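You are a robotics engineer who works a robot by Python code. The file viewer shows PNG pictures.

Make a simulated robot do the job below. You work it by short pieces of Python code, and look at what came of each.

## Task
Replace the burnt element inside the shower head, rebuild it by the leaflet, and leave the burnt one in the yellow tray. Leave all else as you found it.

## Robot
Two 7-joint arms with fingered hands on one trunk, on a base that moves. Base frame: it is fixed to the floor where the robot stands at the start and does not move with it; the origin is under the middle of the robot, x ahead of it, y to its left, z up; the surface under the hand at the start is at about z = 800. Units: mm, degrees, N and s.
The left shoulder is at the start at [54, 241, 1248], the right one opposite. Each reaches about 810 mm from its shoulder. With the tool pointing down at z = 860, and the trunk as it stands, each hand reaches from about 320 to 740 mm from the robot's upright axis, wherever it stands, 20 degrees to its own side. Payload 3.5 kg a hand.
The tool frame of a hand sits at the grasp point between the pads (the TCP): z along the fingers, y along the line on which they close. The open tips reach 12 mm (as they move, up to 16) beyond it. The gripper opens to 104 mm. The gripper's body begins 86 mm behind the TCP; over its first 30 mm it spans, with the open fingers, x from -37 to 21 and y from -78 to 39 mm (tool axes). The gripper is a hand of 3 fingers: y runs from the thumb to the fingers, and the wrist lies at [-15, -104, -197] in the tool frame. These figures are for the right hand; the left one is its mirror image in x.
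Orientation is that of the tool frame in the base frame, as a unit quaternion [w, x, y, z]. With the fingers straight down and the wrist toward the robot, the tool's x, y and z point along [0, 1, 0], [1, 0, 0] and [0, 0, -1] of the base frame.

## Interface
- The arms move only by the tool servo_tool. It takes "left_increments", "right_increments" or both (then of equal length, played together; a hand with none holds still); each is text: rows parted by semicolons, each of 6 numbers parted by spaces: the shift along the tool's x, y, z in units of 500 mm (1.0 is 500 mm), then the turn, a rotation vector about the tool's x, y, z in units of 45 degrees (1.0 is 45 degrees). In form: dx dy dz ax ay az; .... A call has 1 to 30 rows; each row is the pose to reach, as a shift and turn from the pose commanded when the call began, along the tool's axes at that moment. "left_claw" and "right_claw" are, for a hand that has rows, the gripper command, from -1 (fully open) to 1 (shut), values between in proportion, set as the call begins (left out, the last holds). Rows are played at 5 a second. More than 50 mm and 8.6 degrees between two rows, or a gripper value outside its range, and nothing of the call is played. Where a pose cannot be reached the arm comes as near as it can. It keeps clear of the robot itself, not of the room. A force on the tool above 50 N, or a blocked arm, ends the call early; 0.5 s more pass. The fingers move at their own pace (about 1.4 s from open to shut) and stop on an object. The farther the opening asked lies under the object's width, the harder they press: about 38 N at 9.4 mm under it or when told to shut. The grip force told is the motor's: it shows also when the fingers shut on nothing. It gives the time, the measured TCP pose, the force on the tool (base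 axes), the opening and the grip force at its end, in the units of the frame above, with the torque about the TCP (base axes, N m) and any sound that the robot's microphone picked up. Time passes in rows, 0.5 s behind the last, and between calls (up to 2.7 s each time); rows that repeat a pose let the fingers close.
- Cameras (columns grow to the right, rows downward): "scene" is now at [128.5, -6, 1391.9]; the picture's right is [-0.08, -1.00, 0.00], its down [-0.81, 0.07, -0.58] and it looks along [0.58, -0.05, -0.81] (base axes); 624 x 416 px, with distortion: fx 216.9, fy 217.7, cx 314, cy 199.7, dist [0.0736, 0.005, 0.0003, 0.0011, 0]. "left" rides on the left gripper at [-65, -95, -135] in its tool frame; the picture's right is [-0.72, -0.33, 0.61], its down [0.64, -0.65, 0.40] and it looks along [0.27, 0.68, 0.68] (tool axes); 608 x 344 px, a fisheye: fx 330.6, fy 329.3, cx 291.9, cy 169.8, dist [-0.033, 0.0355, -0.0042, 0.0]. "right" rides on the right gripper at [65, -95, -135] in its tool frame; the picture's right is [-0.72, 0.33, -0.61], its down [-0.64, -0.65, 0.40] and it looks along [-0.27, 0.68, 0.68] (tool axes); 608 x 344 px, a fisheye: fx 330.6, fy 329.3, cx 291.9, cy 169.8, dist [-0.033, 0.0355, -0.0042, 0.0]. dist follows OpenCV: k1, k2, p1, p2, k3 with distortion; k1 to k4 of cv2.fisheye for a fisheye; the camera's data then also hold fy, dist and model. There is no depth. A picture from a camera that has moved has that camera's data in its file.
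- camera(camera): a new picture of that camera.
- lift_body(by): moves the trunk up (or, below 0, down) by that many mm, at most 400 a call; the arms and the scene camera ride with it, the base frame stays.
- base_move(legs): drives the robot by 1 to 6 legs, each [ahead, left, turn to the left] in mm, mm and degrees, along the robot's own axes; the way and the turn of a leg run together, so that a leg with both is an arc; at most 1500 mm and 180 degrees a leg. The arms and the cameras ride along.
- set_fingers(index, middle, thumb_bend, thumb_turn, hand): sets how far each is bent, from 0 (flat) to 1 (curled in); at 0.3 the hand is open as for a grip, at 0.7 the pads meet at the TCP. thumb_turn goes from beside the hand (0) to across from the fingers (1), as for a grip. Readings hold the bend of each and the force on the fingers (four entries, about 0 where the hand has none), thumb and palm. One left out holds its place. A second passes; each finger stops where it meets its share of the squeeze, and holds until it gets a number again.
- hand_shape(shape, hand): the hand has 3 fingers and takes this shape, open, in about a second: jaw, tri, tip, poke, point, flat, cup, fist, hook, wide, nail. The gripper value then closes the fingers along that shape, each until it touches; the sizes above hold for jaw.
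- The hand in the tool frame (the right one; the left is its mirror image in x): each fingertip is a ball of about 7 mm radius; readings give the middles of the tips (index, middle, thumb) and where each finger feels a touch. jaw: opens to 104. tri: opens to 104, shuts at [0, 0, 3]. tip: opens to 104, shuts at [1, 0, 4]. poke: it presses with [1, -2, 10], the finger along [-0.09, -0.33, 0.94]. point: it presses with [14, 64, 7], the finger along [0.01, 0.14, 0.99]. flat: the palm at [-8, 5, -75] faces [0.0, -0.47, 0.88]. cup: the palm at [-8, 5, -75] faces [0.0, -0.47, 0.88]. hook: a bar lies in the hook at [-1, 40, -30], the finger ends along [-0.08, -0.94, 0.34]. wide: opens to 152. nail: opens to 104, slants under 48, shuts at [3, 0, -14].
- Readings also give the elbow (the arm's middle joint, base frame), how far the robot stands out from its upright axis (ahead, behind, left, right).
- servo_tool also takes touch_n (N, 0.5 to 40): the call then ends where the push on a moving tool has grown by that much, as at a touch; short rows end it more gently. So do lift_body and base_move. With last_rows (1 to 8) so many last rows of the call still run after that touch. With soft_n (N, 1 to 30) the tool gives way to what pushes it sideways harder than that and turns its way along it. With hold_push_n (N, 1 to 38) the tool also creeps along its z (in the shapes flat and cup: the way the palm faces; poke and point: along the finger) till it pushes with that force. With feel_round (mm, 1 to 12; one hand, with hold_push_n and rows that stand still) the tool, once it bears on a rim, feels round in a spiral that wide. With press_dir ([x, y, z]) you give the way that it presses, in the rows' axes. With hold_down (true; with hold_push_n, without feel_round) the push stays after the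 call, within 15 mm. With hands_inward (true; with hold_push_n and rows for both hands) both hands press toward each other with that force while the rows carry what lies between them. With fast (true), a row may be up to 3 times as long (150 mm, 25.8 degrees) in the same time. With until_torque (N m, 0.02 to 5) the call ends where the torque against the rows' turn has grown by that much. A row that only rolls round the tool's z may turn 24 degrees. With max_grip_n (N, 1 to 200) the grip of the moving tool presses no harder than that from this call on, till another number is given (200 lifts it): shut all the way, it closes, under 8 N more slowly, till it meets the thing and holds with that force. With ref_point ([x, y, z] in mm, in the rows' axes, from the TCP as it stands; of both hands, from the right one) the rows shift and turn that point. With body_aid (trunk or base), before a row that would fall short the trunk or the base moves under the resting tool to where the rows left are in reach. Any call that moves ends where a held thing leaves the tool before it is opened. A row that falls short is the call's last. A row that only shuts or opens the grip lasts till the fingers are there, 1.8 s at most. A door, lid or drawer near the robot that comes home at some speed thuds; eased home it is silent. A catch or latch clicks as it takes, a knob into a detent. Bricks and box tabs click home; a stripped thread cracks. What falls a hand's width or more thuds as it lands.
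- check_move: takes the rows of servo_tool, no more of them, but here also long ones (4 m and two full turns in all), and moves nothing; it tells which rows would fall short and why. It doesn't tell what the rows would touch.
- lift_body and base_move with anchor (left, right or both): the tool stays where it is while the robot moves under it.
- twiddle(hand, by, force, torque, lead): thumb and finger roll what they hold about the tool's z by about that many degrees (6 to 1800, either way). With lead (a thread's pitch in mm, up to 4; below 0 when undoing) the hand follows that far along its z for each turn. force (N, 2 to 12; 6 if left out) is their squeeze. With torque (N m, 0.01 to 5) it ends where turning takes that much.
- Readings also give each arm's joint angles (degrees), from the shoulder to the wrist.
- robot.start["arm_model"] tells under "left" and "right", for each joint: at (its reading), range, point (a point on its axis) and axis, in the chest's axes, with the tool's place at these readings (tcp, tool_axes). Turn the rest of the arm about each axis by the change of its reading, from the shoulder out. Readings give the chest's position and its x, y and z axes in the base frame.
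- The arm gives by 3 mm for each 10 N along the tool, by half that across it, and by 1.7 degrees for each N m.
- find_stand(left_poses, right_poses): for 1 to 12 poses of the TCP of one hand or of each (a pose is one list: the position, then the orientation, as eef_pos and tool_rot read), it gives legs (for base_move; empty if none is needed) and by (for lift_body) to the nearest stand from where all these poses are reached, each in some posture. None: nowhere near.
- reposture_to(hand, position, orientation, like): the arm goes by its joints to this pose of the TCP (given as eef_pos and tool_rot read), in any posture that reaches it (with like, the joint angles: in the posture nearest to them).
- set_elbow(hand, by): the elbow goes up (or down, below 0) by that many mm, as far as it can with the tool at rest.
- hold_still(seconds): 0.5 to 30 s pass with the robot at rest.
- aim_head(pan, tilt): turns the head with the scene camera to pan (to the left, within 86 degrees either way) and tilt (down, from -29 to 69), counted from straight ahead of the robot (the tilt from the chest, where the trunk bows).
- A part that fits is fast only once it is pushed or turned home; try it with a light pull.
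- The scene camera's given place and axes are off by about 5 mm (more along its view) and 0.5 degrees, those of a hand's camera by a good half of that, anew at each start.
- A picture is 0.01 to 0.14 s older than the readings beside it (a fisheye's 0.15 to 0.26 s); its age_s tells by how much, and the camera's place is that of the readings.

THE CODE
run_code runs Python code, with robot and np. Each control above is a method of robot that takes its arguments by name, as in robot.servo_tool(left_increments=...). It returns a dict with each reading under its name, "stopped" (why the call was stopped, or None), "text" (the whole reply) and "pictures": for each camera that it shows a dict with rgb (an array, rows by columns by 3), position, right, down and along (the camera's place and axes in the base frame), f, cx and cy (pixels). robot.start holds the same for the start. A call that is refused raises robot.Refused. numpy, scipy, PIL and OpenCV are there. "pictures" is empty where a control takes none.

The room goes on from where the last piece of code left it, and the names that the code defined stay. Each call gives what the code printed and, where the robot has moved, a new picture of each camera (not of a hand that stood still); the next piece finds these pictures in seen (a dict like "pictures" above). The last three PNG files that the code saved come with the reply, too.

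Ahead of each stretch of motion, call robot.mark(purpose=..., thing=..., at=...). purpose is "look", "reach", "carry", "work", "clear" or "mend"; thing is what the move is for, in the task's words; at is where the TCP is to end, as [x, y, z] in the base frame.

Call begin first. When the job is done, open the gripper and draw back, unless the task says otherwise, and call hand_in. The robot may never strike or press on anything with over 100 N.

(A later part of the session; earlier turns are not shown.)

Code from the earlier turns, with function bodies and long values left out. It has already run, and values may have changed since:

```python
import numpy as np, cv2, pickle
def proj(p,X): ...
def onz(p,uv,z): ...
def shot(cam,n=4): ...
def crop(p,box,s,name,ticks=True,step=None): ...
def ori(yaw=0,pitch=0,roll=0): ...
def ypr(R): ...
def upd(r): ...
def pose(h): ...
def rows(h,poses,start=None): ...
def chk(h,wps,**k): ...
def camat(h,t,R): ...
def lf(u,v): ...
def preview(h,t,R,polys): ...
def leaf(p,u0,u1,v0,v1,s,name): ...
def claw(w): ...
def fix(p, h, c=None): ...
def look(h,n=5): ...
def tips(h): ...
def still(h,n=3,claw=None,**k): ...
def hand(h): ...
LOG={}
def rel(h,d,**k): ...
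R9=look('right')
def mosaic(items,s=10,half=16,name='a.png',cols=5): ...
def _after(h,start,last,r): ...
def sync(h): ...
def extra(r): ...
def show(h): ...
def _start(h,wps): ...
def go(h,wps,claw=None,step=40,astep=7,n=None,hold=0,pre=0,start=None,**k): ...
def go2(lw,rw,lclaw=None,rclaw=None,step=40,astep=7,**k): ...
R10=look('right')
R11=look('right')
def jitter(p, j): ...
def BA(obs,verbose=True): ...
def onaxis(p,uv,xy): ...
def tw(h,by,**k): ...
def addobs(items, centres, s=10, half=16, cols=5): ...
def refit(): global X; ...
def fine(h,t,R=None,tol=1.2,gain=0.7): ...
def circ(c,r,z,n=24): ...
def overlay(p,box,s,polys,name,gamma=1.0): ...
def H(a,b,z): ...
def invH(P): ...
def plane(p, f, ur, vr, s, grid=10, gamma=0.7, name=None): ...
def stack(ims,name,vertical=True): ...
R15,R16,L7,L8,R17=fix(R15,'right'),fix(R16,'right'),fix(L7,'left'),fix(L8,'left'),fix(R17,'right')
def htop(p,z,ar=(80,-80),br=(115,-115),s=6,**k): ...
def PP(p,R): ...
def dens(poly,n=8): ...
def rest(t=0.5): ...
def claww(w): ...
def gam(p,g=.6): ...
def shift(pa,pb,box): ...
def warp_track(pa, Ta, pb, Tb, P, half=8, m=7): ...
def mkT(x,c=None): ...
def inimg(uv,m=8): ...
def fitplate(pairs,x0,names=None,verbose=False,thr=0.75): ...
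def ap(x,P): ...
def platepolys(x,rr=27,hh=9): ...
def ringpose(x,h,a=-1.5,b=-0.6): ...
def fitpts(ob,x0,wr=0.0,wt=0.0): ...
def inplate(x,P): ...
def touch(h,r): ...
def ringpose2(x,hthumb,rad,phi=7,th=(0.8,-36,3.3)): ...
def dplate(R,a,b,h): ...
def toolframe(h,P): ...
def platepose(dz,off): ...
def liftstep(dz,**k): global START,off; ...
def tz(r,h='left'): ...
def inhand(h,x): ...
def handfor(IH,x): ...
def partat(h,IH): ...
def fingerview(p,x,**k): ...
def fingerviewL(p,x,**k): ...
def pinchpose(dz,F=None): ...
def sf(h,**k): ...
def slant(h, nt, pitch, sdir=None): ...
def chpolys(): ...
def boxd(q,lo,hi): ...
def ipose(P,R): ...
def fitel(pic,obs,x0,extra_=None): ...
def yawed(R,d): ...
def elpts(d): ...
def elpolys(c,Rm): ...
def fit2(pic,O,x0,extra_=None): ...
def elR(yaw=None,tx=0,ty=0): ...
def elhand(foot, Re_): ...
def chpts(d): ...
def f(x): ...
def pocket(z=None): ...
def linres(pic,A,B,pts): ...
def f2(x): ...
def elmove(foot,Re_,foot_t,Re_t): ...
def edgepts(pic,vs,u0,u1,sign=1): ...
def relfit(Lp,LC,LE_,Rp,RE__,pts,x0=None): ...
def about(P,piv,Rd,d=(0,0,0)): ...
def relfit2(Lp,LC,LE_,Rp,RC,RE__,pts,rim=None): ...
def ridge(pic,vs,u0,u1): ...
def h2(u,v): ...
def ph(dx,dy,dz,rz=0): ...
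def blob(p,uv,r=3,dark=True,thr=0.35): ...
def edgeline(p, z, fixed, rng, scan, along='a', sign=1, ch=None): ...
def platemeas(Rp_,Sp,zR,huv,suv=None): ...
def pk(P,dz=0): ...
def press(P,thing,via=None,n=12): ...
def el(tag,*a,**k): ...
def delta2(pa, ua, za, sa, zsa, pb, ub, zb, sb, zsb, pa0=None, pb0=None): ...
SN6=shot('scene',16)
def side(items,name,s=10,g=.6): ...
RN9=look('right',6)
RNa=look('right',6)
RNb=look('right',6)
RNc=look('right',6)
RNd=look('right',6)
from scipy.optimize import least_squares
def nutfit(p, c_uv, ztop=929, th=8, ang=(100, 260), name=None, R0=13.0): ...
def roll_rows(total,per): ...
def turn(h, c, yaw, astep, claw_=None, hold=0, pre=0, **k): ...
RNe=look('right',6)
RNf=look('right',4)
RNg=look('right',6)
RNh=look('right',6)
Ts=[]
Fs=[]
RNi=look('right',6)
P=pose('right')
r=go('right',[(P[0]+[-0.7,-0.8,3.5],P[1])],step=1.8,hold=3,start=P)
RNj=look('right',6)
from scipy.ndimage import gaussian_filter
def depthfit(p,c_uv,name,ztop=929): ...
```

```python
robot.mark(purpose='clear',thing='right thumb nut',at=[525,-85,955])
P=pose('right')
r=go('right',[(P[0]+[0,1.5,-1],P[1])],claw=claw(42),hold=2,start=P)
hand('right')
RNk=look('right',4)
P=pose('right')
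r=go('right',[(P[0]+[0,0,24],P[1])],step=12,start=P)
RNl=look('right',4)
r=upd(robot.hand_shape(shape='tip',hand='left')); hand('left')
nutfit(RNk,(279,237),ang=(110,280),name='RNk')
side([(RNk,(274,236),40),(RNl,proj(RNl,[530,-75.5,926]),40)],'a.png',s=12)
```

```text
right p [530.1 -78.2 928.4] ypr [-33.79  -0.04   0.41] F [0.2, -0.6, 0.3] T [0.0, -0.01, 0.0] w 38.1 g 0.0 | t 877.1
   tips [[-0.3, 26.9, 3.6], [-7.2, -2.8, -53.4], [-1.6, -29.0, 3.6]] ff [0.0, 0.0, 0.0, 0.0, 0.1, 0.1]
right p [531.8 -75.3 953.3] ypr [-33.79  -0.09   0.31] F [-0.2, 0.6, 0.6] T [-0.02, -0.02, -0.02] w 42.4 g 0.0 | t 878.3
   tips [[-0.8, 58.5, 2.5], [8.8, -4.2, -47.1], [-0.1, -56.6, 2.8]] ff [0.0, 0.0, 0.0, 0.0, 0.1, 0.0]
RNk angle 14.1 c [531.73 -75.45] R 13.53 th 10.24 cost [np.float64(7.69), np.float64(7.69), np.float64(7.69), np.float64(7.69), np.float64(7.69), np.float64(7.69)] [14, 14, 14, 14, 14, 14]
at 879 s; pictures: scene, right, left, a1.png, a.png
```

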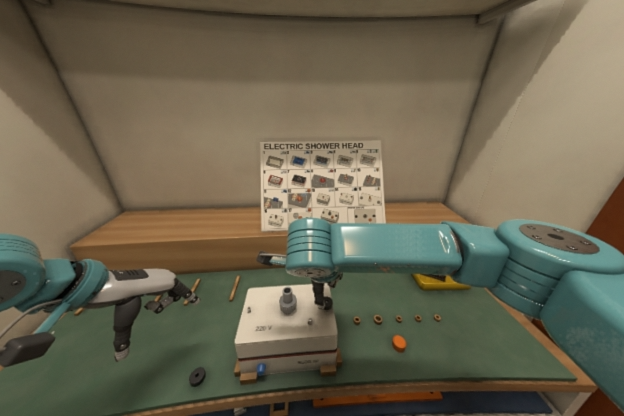

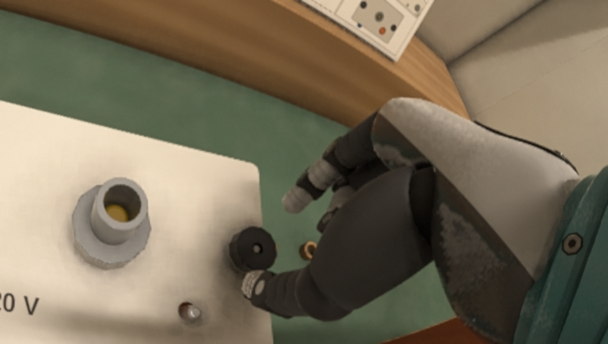

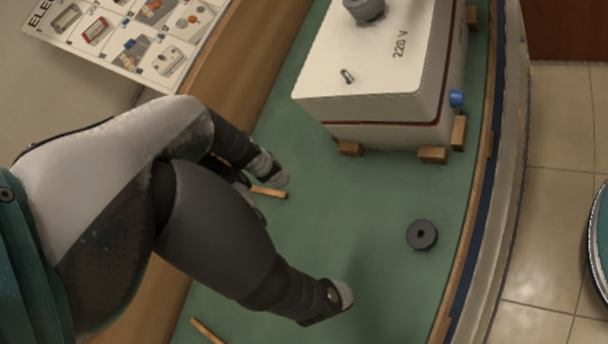

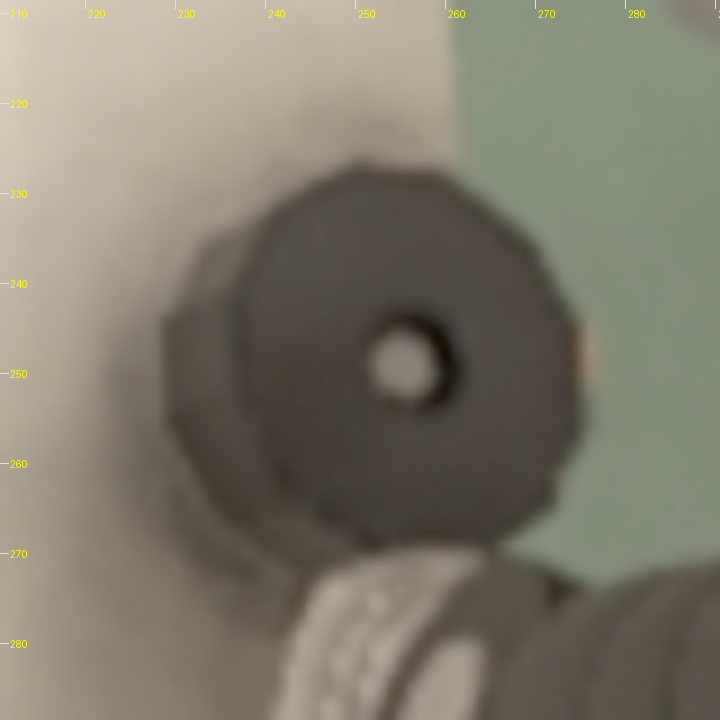

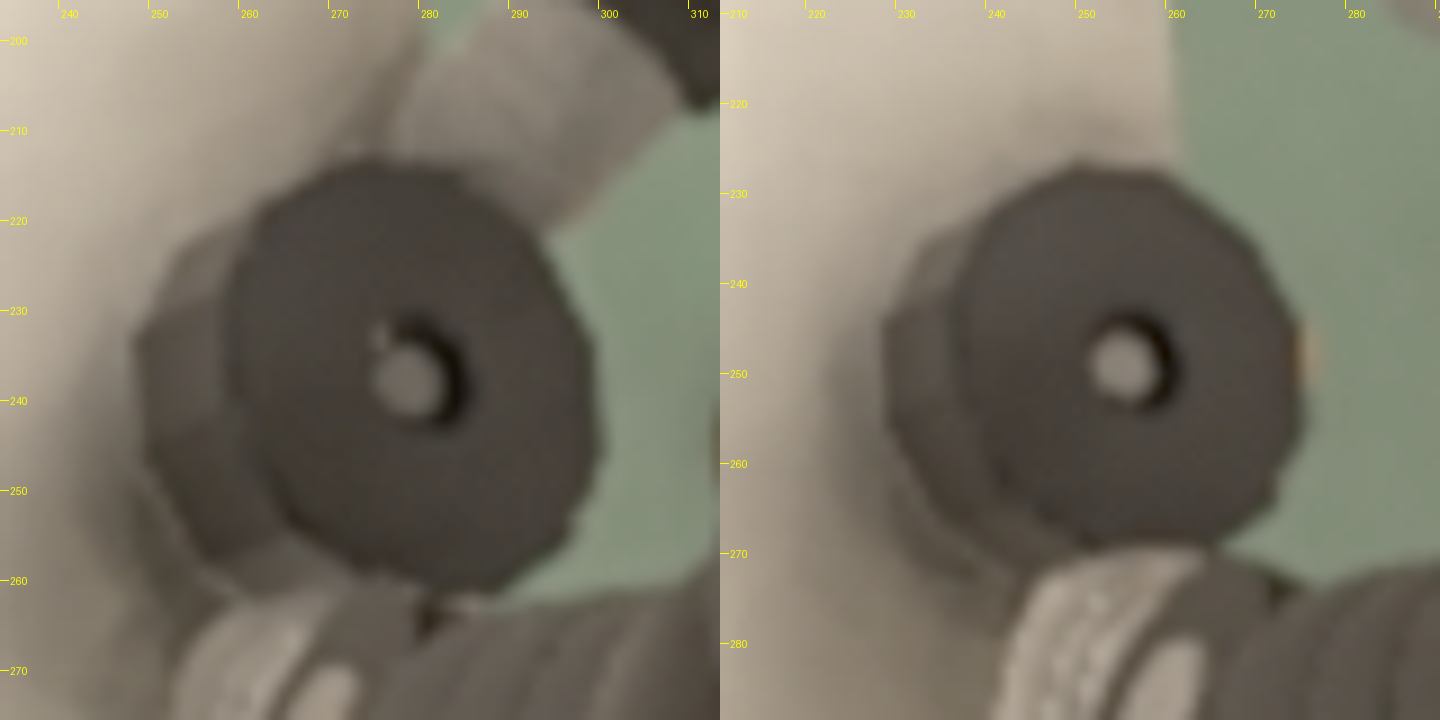

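```python
robot.mark(purpose='reach',thing='left thumb nut',at=[481.6,196.5,827])
Rl=ori(-10,0,0); Rk=ori(0,0,0)
sync('left'); sync('right')
lw=[(np.array([487,205,905.]),ori(-22,0,0)),(np.array([481.6,196.5,868.]),Rl),(np.array([481.6,196.5,845.]),Rl)]
rw=[(np.array([522,-125,960.]),ori(-22,0,0)),(np.array([503,-205,925.]),ori(-6,0,0)),(np.array([495,-238.5,880.]),Rk)]
r=go2(lw,rw,lclaw=claw(42),step=28)
r=upd(robot.hand_shape(shape='jaw',hand='right'))
LN4=look('left',6); RK_0=look('right',8)
hand('left')
crop(gam(LN4,.6),(250,170,390,310),6,'a.png',step=10)
hb=blob(LN4,proj(LN4,[481.6,196.5,828]),9); print(hb,onz(LN4,hb,828))
```

```text
left p [480.  196.6 844. ] ypr [-10.07  -0.22  -0.26] F [-0.8, -0.1, 1.0] T [-0.02, -0.01, 0.02] w 39.8 g 0.0 | t 881.4
right p [ 493.3 -237.6  879.2] ypr [0.08 0.24 0.08] F [0.5, 0.0, 0.3] T [-0.02, 0.0, 0.02] w 42.4 g 0.1 | t 881.4
   tips [[-0.2, 27.3, 4.2], [8.8, -4.2, -47.1], [-0.9, -28.6, 3.3]] ff [0.0, 0.0, 0.0, 0.1, 0.1, 0.1]
[321.17 238.24] [480.66 194.52 828.  ]
at 882 s; pictures: scene, right, left, a.png
```

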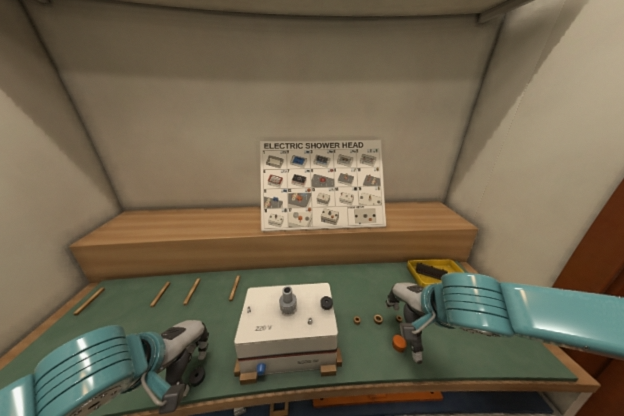

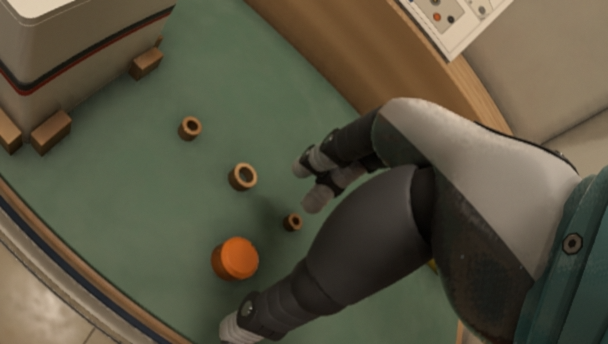

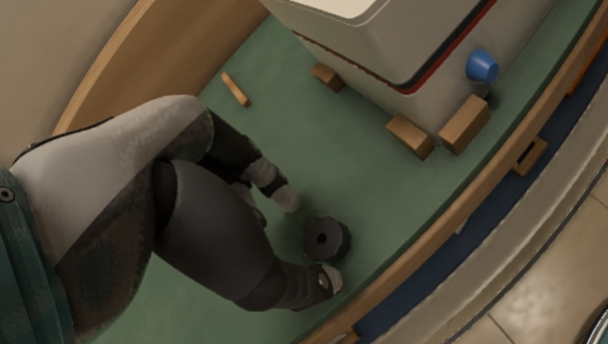

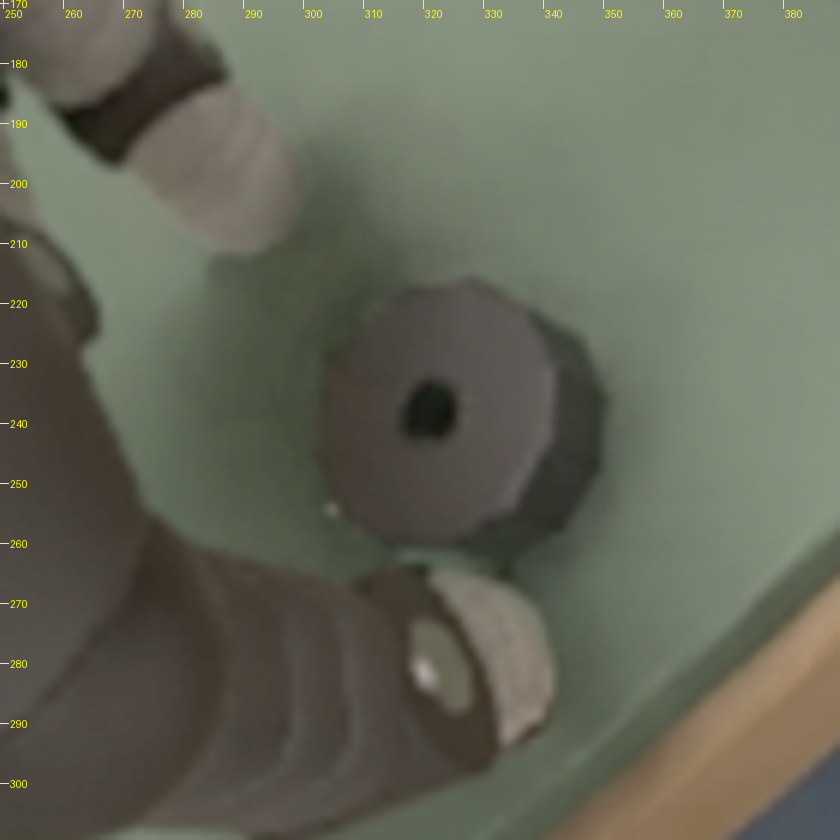

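```python
P=pose('left')
print('held ref',blob(L8,(302,236),10), L8['position'])
r=go('left',[(np.array([481.4,194.6,834.]),Rl),(np.array([481.4,194.6,826.8]),Rl)],claw=claw(36),step=9,hold=2,start=P)
LN5=look('left',6); hand('left')
crop(gam(LN5,.6),(250,170,390,310),6,'a.png',step=10)
hb=blob(LN5,(302,236),10); print(hb,onz(LN5,hb,828))
```

```text
held ref [298.28 233.14] [377.47 147.81 958.07]
left p [482.4 195.9 827.1] ypr [-10.07   0.21   0.43] F [0.2, 0.3, 1.0] T [0.02, -0.01, 0.0] w 33.1 g 0.1 | t 883.5
   tips [[0.2, 25.4, 3.4], [7.6, -3.7, -47.3], [-0.3, -25.0, 2.9]] ff [0.1, 0.0, 0.0, 0.1, 0.1, 0.1]
[300.73 234.45] [480.71 194.31 828.  ]
at 884 s; pictures: scene, right, left, a.png
```

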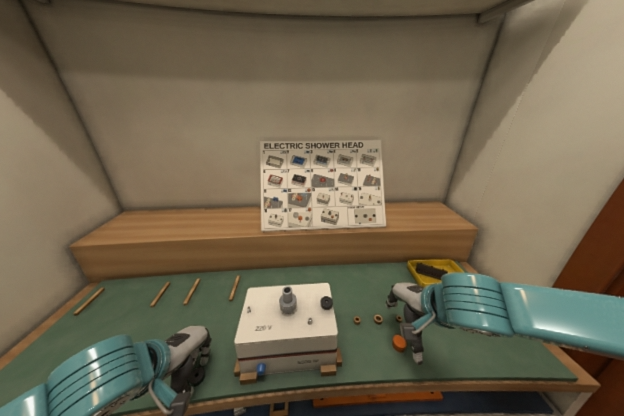

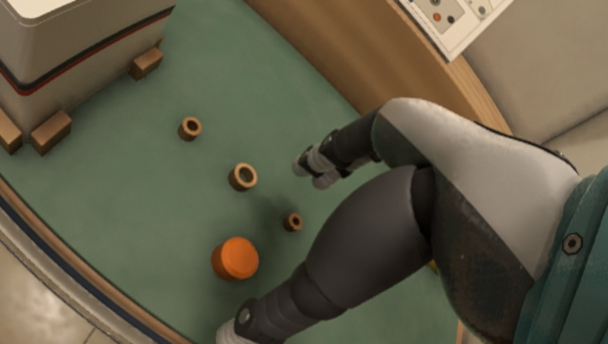

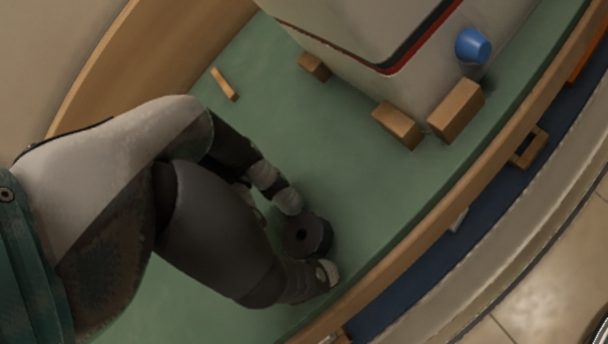

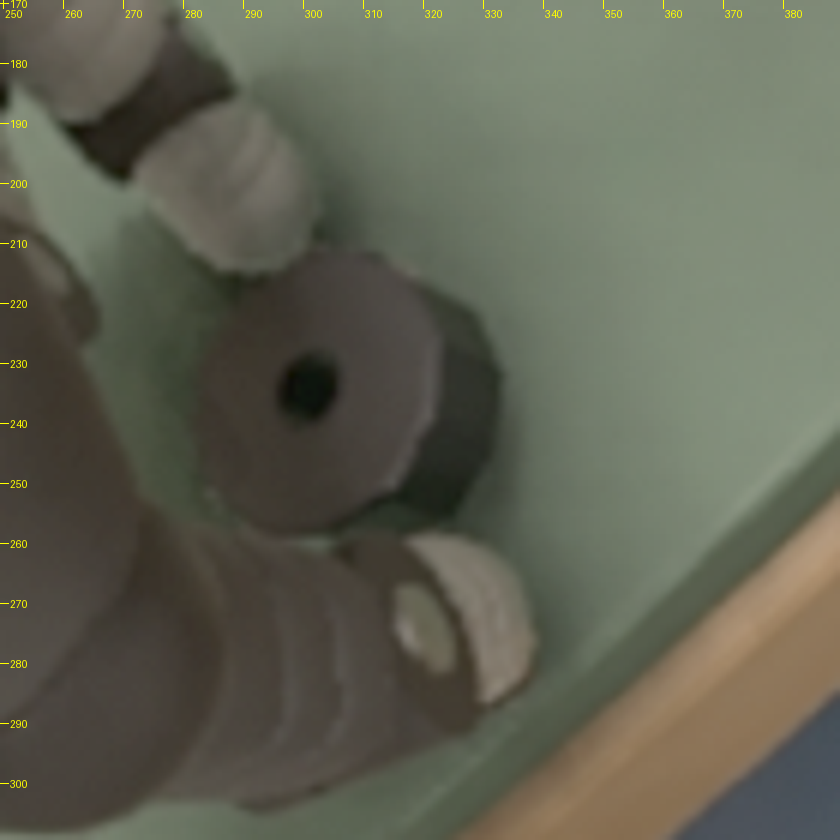

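```python
r=still('left',4,claw=1,max_grip_n=10); hand('left'); touch('left',r)
LOG['nutL_grip2']=pose('left')
LN6=look('left',4); print(blob(LN6,(300,234),10))
robot.mark(purpose='carry',thing='left thumb nut',at=[535.5,94,933])
RlS=ori(50,0,0)
wps=[(np.array([482.4,195.9,850.]),ori(-8,0,0)),(np.array([488,188,915.]),ori(10,0,0)),(np.array([508,152,958.]),ori(30,0,0)),(np.array([530,106,966.]),ori(46,0,0)),(np.array([535.5,94,961.]),RlS)]
chk('left',wps)
r=go('left',wps,hold=3,start=pose('left'))
hand('left')
LN7=look('left',8); SN8=shot('scene',16)
crop(gam(LN7,.6),(250,170,390,310),7,'a.png',step=10)
crop(gam(SN8,.7),(225,275,270,325),16,'b.png',step=5)
```

```text
left p [482.5 195.9 827.3] ypr [-10.07   0.37   0.44] F [-0.6, 0.6, -0.3] T [-0.03, 0.0, -0.01] w 21.9 g 9.8 | t 885.5
   tips [[0.0, 16.7, 4.5], [8.1, -4.3, -56.9], [-0.2, -18.9, 2.6]] ff [8.9, 0.0, 0.0, 0.0, 8.9, 0.1]
    ['left_touch: [[-0.2, 12.9, 4.1], -, [0.1, -12.8, 2.6]]']
[300.87 235.41]
left every row is in reach
left fingertips at the last pose, as now bent (base frame): [[548.0, 106.0, 957.0], [528.0, 95.0, 1018.0], [524.0, 79.0, 958.0]]
left p [535.8  93.8 961.5] ypr [50.12 -0.48  0.31] F [0.3, 0.3, 0.6] T [-0.02, -0.05, -0.01] w 21.9 g 10.0 | t 888.2
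   tips [[0.0, 16.7, 4.5], [8.1, -1.6, -58.3], [-0.2, -18.9, 2.6]] ff [8.7, 0.1, 0.0, 0.0, 8.7, 0.0]
at 888 s; pictures: scene, left, a.png, b.png
```

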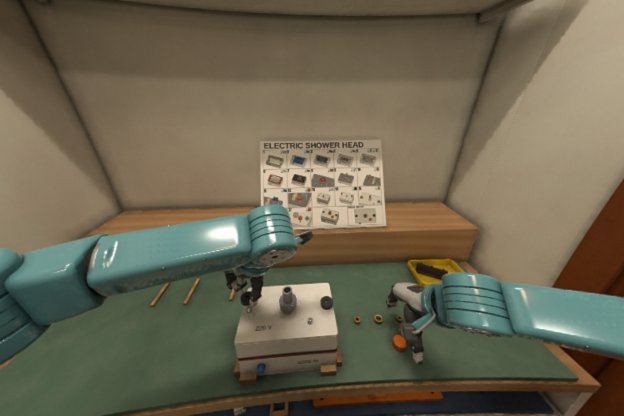

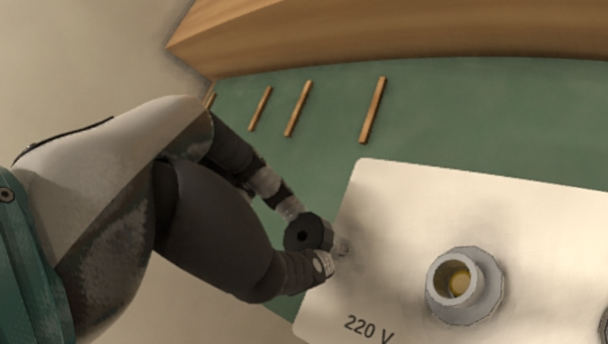

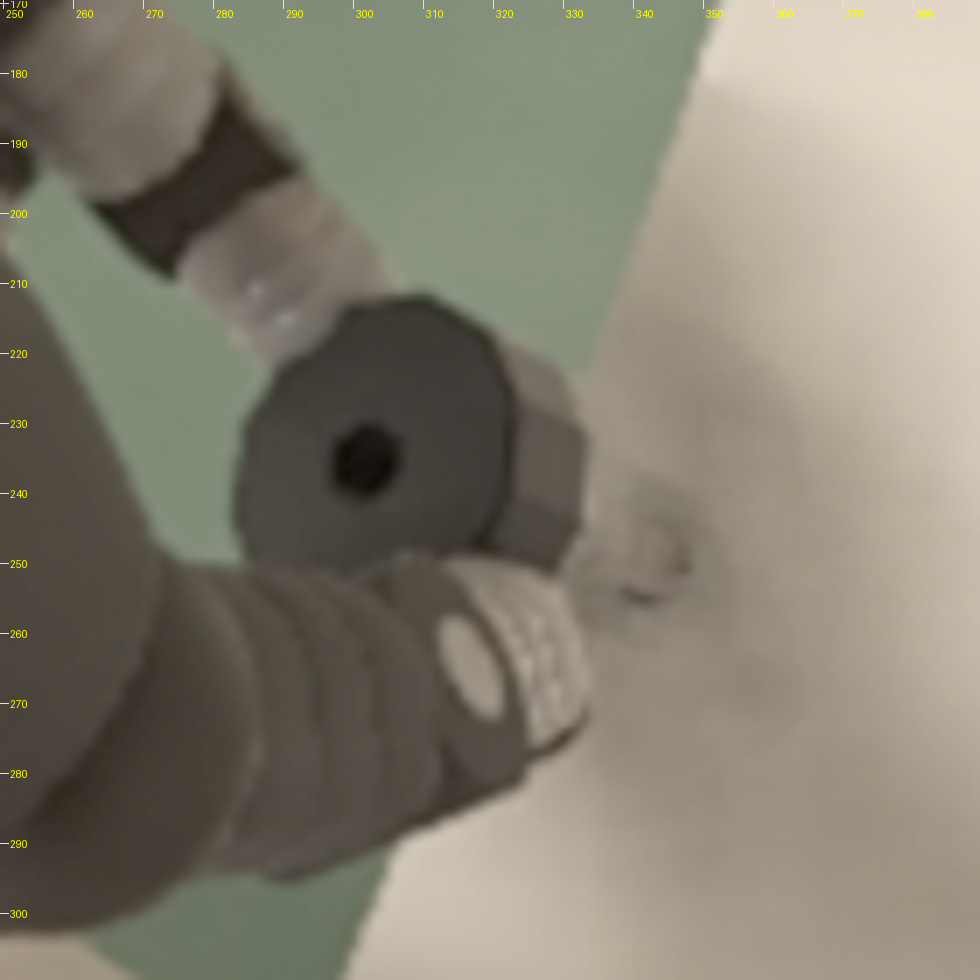

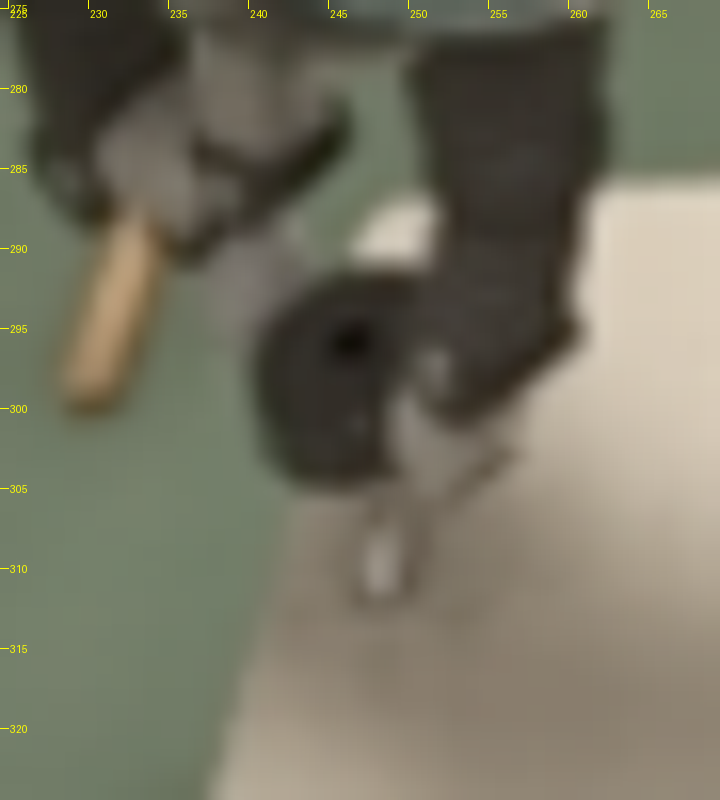

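```python
def stretch(p,box):
    a=p['rgb'].astype(float); sub=a[box[1]:box[3],box[0]:box[2]]; lo,hi=np.percentile(sub,2),np.percentile(sub,99.8)
    return dict(p,rgb=np.clip((a-lo)/(hi-lo)*255,0,255).astype(np.uint8))
LN7=look('left',16)
box=(333,236,356,262); crop(stretch(LN7,box),(326,234,358,264),26,'a.png',step=2)
box=(240,300,258,318); crop(stretch(SN6,box),box,40,'b.png',step=2)
nl=blob(LN7,(301.7,235.5),8); ns=blob(SN8,(246.4,295.8),3); print(nl,ns,SN6['position'],SN8['position'])
P=pose('left')
print(delta2(LN7,nl,P[0][2]+1,(342.5,249),913,SN8,ns,P[0][2]+1,(248.1,307.0),926,pb0=SN6))
```

```text
[301.69 235.57] [246.51 295.92] [ 186.2  -10.  1335.7] [ 186.9  -10.  1334.2]
  full [2.35 5.09] perp [-1.    0.08] -1.97
  full [4.91 1.99] perp [-0.29  0.96] 0.47
[2.06 1.12]
at 888 s; pictures: a.png, b.png
```

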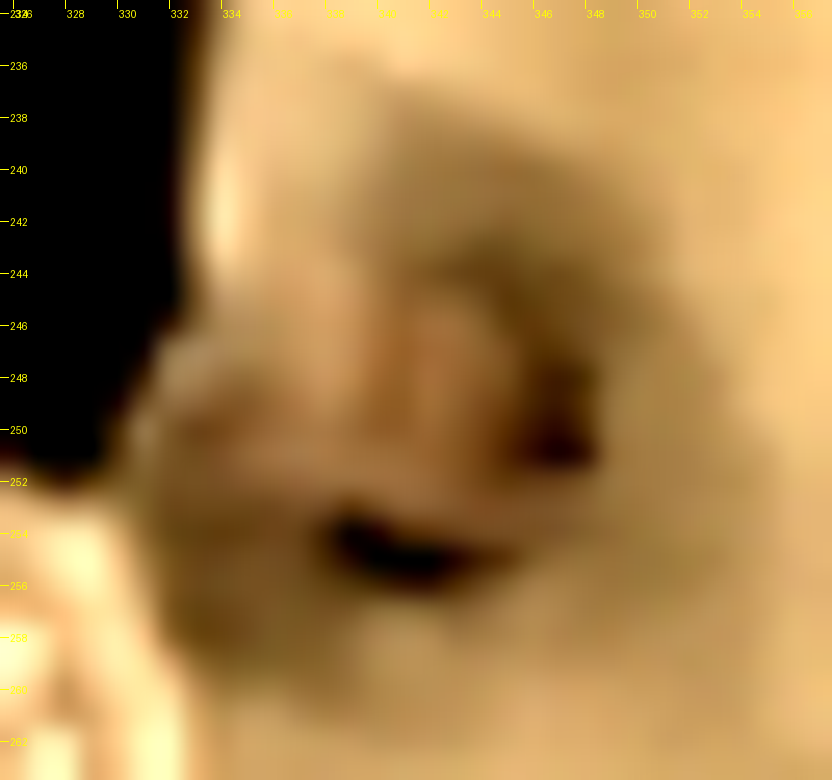

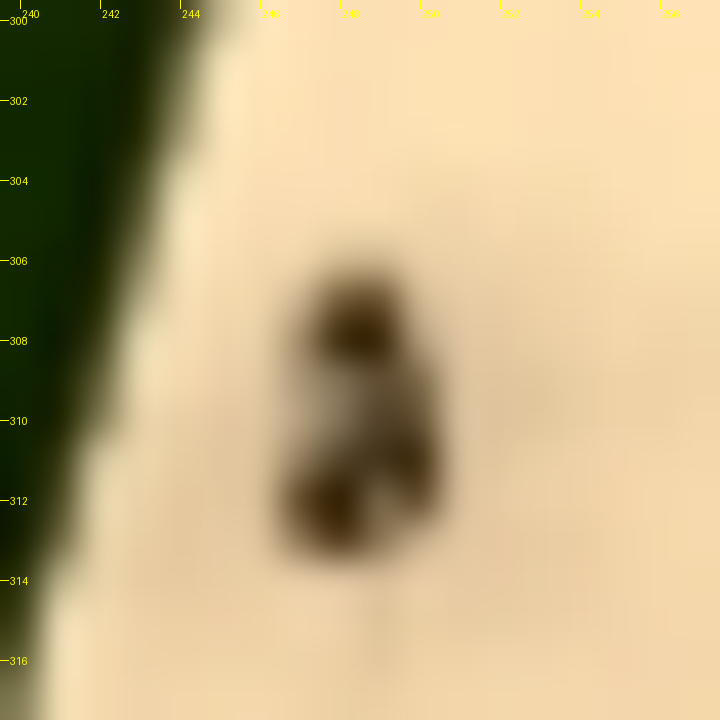

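```python
P=pose('left')
tg=np.array([537.5,94.8,945.5])
r=go('left',[(np.array([tg[0],tg[1],953]),RlS),(tg,RlS)],step=5,hold=3,start=P,touch_n=2.5)
LN8=look('left',8); SN9=shot('scene',16)
nl=blob(LN8,(301.7,235.5),8); ns=blob(SN9,(247,301.2),3); print(nl,ns)
P=pose('left')
print(delta2(LN8,nl,P[0][2]+1,(342.2,249.2),913,SN9,ns,P[0][2]+1,(248.2,307.4),926,pa0=LN7,pb0=SN6))
crop(gam(LN8,.6),(270,200,370,280),10,'a.png',step=10)
crop(gam(SN9,.7),(225,275,270,325),16,'b.png',step=5)
```

```text
left p [537.9  95.4 944.7] ypr [50.12  0.11  0.04] F [0.0, -0.3, 0.0] T [0.0, 0.0, -0.01] w 21.9 g 10.1 | t 890.0
[301.74 235.57] [247.58 300.97]
  full [1.29 6.33] perp [-1.    0.09] -0.73
  full [0.93 1.05] perp [-0.29  0.96] 0.74
[0.82 1.02]
at 890 s; pictures: scene, left, a.png, b.png
```

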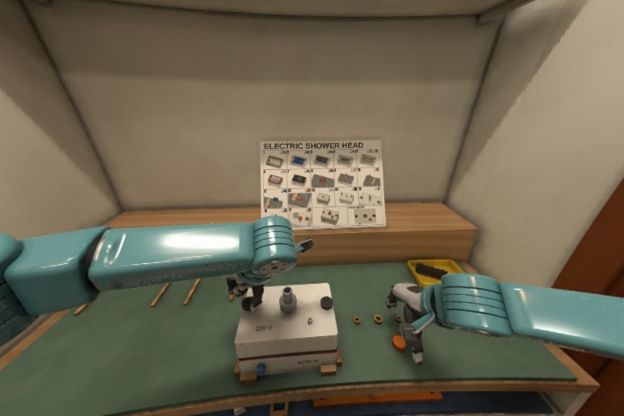

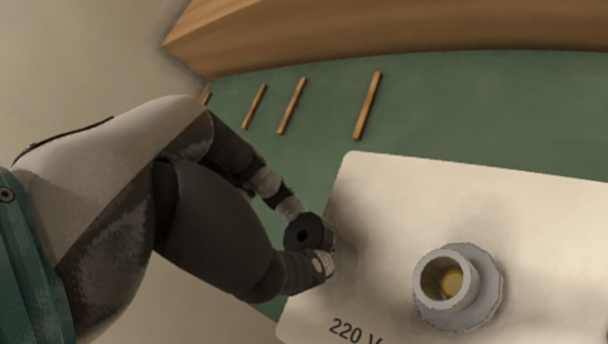

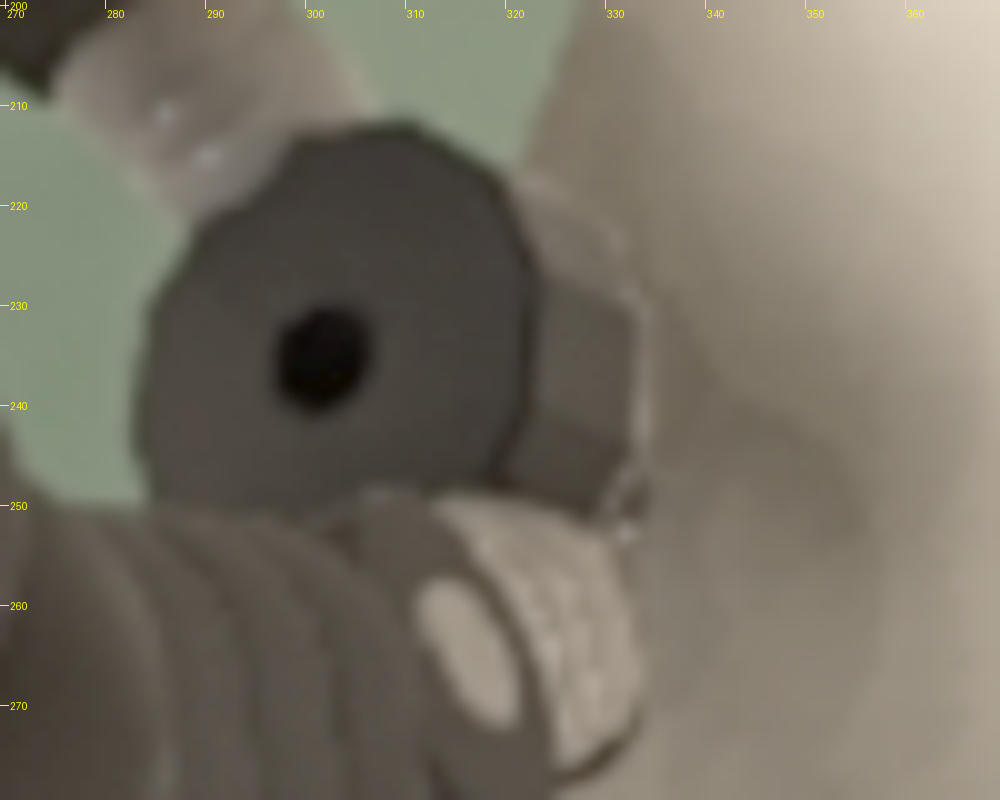

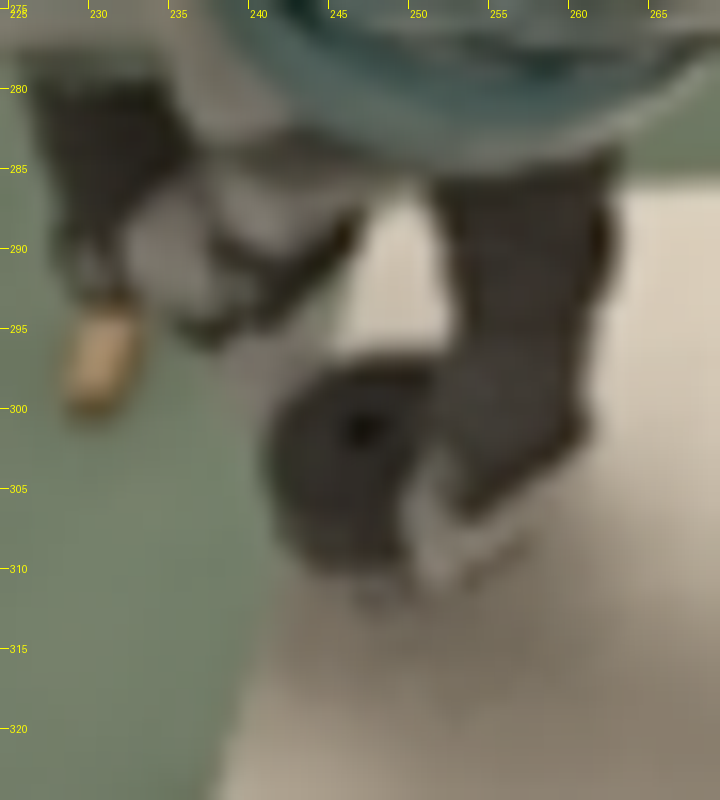

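```python
d=delta2(LN8,nl,P[0][2]+1,(328.2,248.6),913,SN9,(247.2,301.3),P[0][2]+1,(248.2,307.4),926,pb0=SN6); print(d)
d=np.clip(0.5*d,-0.6,0.6)
tg=P[0]+[d[0],d[1],0]
r=go('left',[(np.array([tg[0],tg[1],942.5]),RlS),(np.array([tg[0],tg[1],931.]),RlS)],step=2,hold=2,start=P,touch_n=2.5)
hand('left')
LN9=look('left',8); SNa=shot('scene',12)
crop(gam(LN9,.6),(270,200,370,280),10,'a.png',step=10)
crop(gam(SNa,.7),(225,275,270,325),16,'b.png',step=5)
print(blob(LN9,(301.7,235.5),8))
```

```text
full [-0.57  4.42] perp [-1.    0.09] 0.96
  full [1.65 0.42] perp [-0.29  0.96] -0.08
[-1.   -0.39]
left p [537.5  94.5 934.6] ypr [49.65  0.22  0.08] F [-0.2, 1.1, -0.1] T [0.04, -0.04, 0.03] w 21.6 g 10.0 | t 892.2
   >> stopped in row 8 (left hand): the force on the tool changed by as much as was asked; the commanded pose now lies on the row's line, as far along as the tool got
   tips [[-0.3, 17.6, 3.2], [8.1, -1.6, -58.3], [-0.2, -18.9, 2.6]] ff [9.6, 0.1, 0.0, 0.0, 8.7, 0.1]
[300.55 235.54]
at 892 s; pictures: scene, left, a.png, b.png
```

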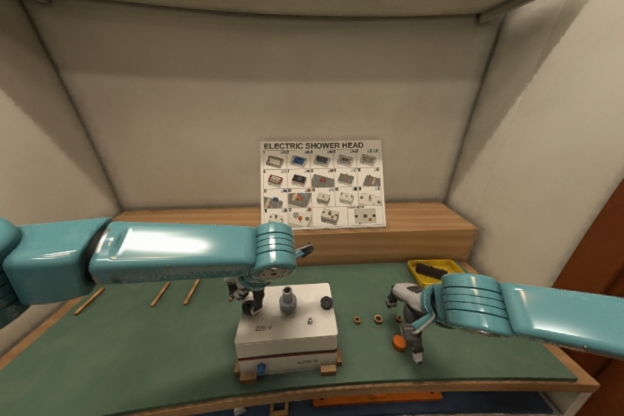

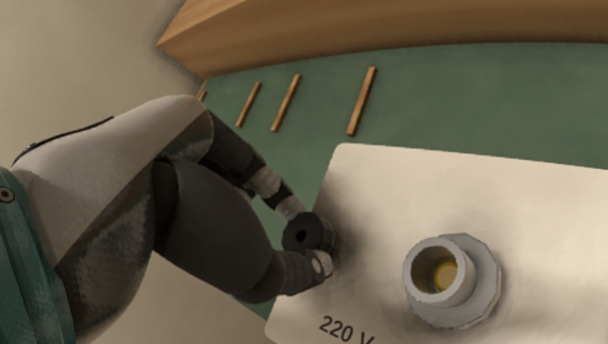

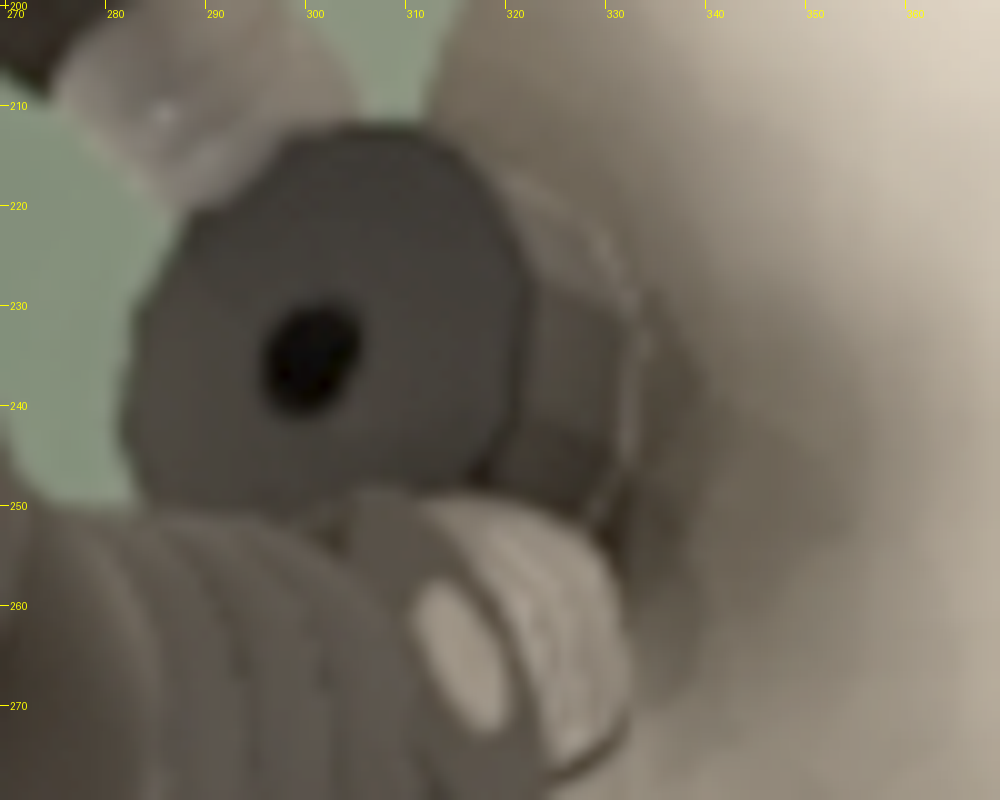

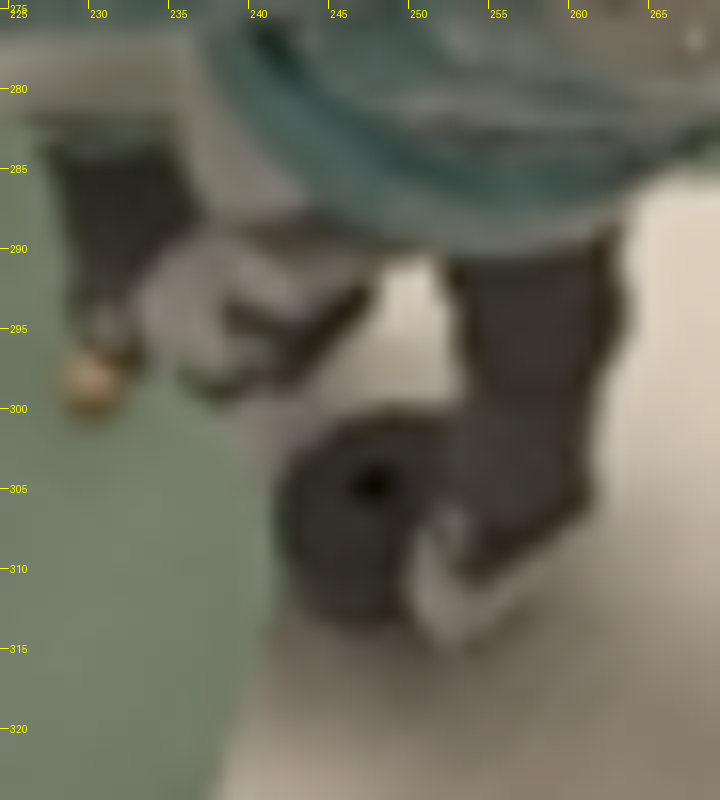

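```python
robot.mark(purpose='work',thing='left thumb nut',at=[537,94,927.5])
P=pose('left')
rws='; '.join('0 0 0 0 0 %.4f'%(i*20/45) for i in range(1,10))
print(robot.check_move(left_increments=rws)['text'][:400])
r=turn('left',[536.6,94.0,932.8],-120,17,until_torque=0.15)
hand('left'); touch('left',r); print(r['left_joint angles'])
LNa=look('left',6)
side([(LN9,(306,236),40),(LNa,(306,236),40)],'a.png',s=12)
```

```text
every row is in reach
left fingertips at the last pose, as now bent (base frame): [[526.0, 80.0, 930.0], [545.0, 90.0, 992.0], [550.0, 108.0, 931.0]]
left p [537.9  93.6 932.9] ypr [-119.91    0.32    0.56] F [-0.3, 3.0, 3.8] T [-0.01, -0.02, 0.04] w 21.9 g 10.4 | t 894.6
   tips [[0.3, 18.0, 3.9], [8.1, -1.6, -58.3], [-0.8, -20.1, 2.9]] ff [8.1, 0.0, 0.0, 0.1, 10.1, 0.0]
    ['left_touch: [[-0.4, 12.3, 3.7], -, [0.1, -14.4, 3.6]]']
[99.2, 23.8, -91.5, 64.2, 127.0, -81.6, -83.2]
at 895 s; pictures: scene, left, a1.png, a.png
```

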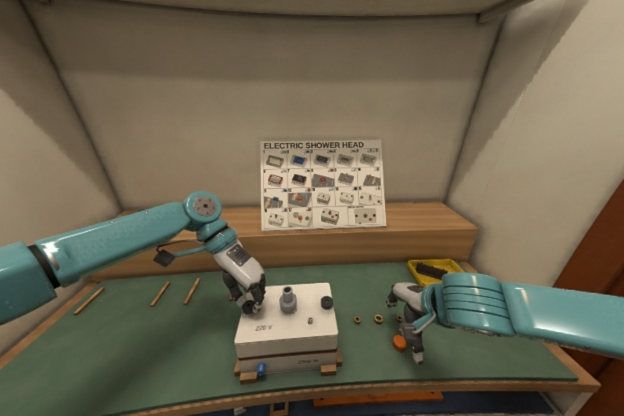

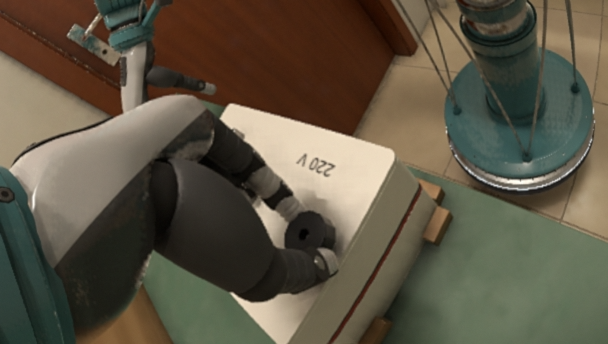

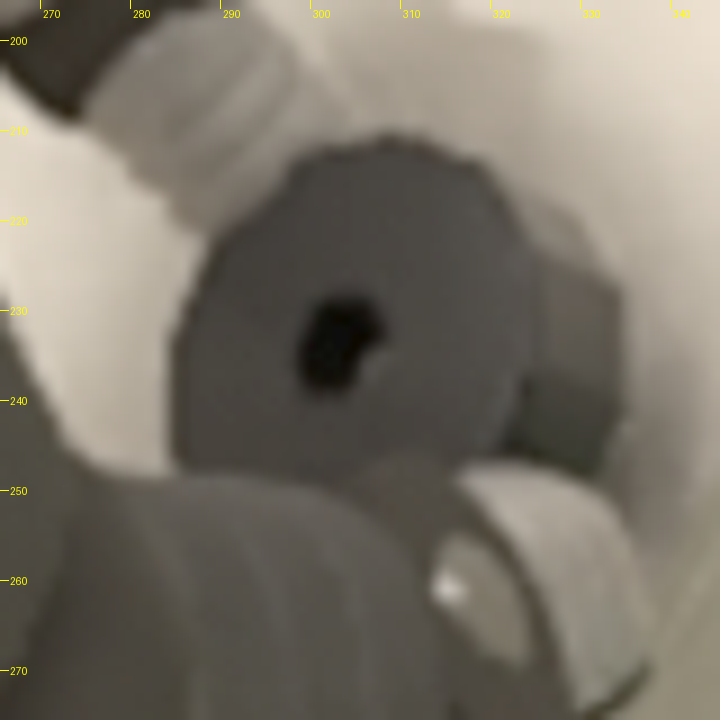

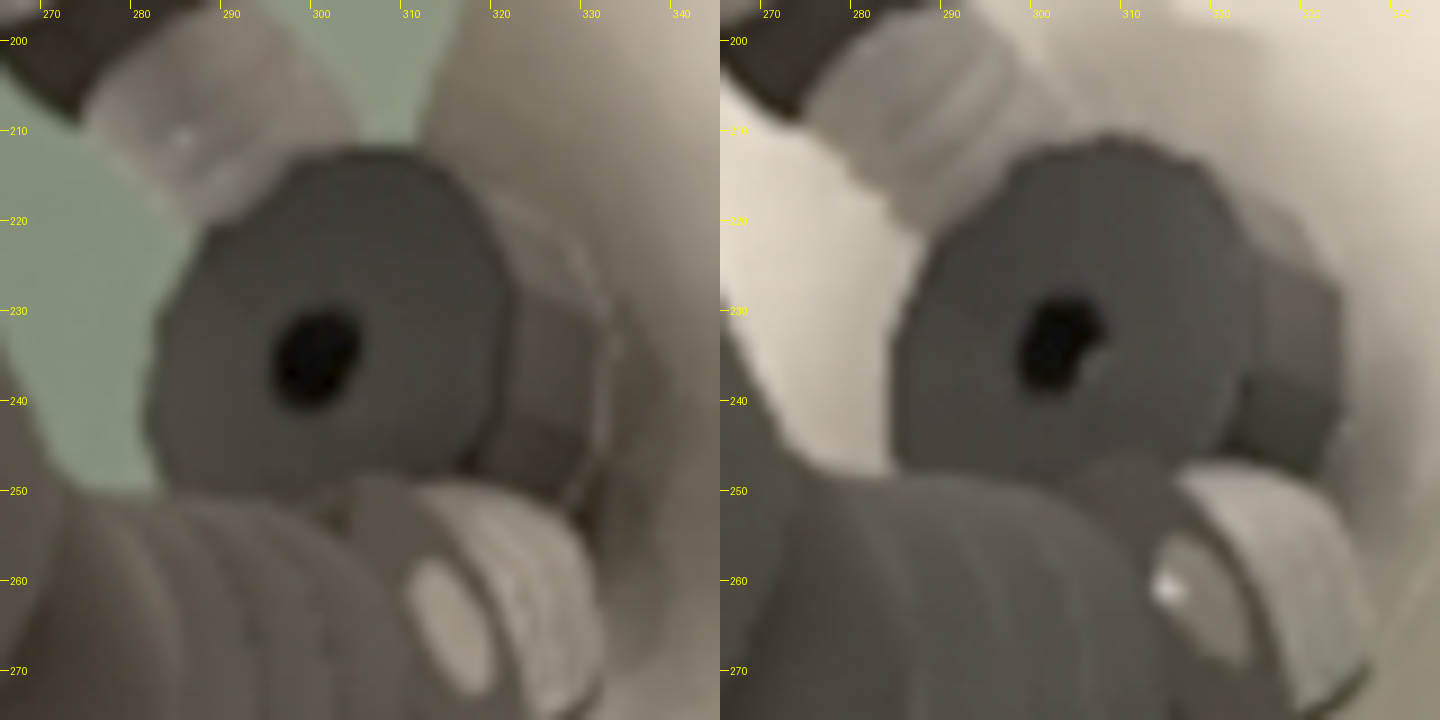

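```python
LST=[]
def strokeL(z,y0=45,y1=-120,c=(537.2,94.2),tq=0.12,astep=21):
    r=turn('left',[c[0],c[1],z],y0,23.5,claw_=claw(37),pre=1)
    pa=look('left',3)
    r=still('left',2,claw=1,max_grip_n=9); w0=r['left_gripper_width']
    P=pose('left')
    r=turn('left',[P[0][0]*.5+c[0]*.5,P[0][1]*.5+c[1]*.5,P[0][2]-0.7],y1,astep,until_torque=tq)
    hand('left'); pb=look('left',3); LST.append((pa,pb)); return r
r=strokeL(932.3)
if not r['stopped'] and r['left_gripper_width']>19: r=strokeL(931.6)
side([(p,(306,236),40) for ab in LST[-2:] for p in ab],'a.png',s=6.5)
```

```text
left p [536.2  94.7 931.4] ypr [45.08  0.3  -0.12] F [-0.5, 0.9, -0.4] T [0.0, 0.01, 0.02] w 37.4 g 0.1 | t 898.8
left p [536.2  94.2 931.1] ypr [44.97  0.26 -0.02] F [-0.1, -0.3, 0.1] T [0.02, 0.01, 0.01] w 23.1 g 9.4 | t 900.1
left p [536.7  94.5 931. ] ypr [-120.13    0.49    0.37] F [2.7, 0.0, 0.1] T [-0.02, -0.03, 0.04] w 22.8 g 8.9 | t 902.4
   tips [[-0.1, 18.1, 3.8], [8.8, -3.1, -58.4], [-0.9, -19.2, 3.0]] ff [6.5, 0.0, 0.0, 0.0, 8.8, 0.0]
left p [538.1  94.4 932.8] ypr [45.08  0.24 -0.27] F [0.2, 0.3, -0.6] T [0.0, -0.01, 0.0] w 36.2 g 0.2 | t 905.8
left p [538.5  93.2 931.2] ypr [45.08  0.24 -0.27] F [-0.6, 0.1, 0.6] T [0.04, -0.02, 0.0] w 23.3 g 9.5 | t 907.2
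left p [537.   94.3 931.7] ypr [-120.02   -0.04    0.58] F [-2.1, 1.4, 0.0] T [-0.02, -0.02, 0.04] w 22.9 g 9.0 | t 909.4
   tips [[-0.7, 18.0, 3.7], [8.6, -2.9, -57.7], [-2.3, -19.1, 3.2]] ff [7.4, 0.1, 0.0, 0.0, 8.7, 0.1]
at 909 s; pictures: scene, a1.png, a.png
```

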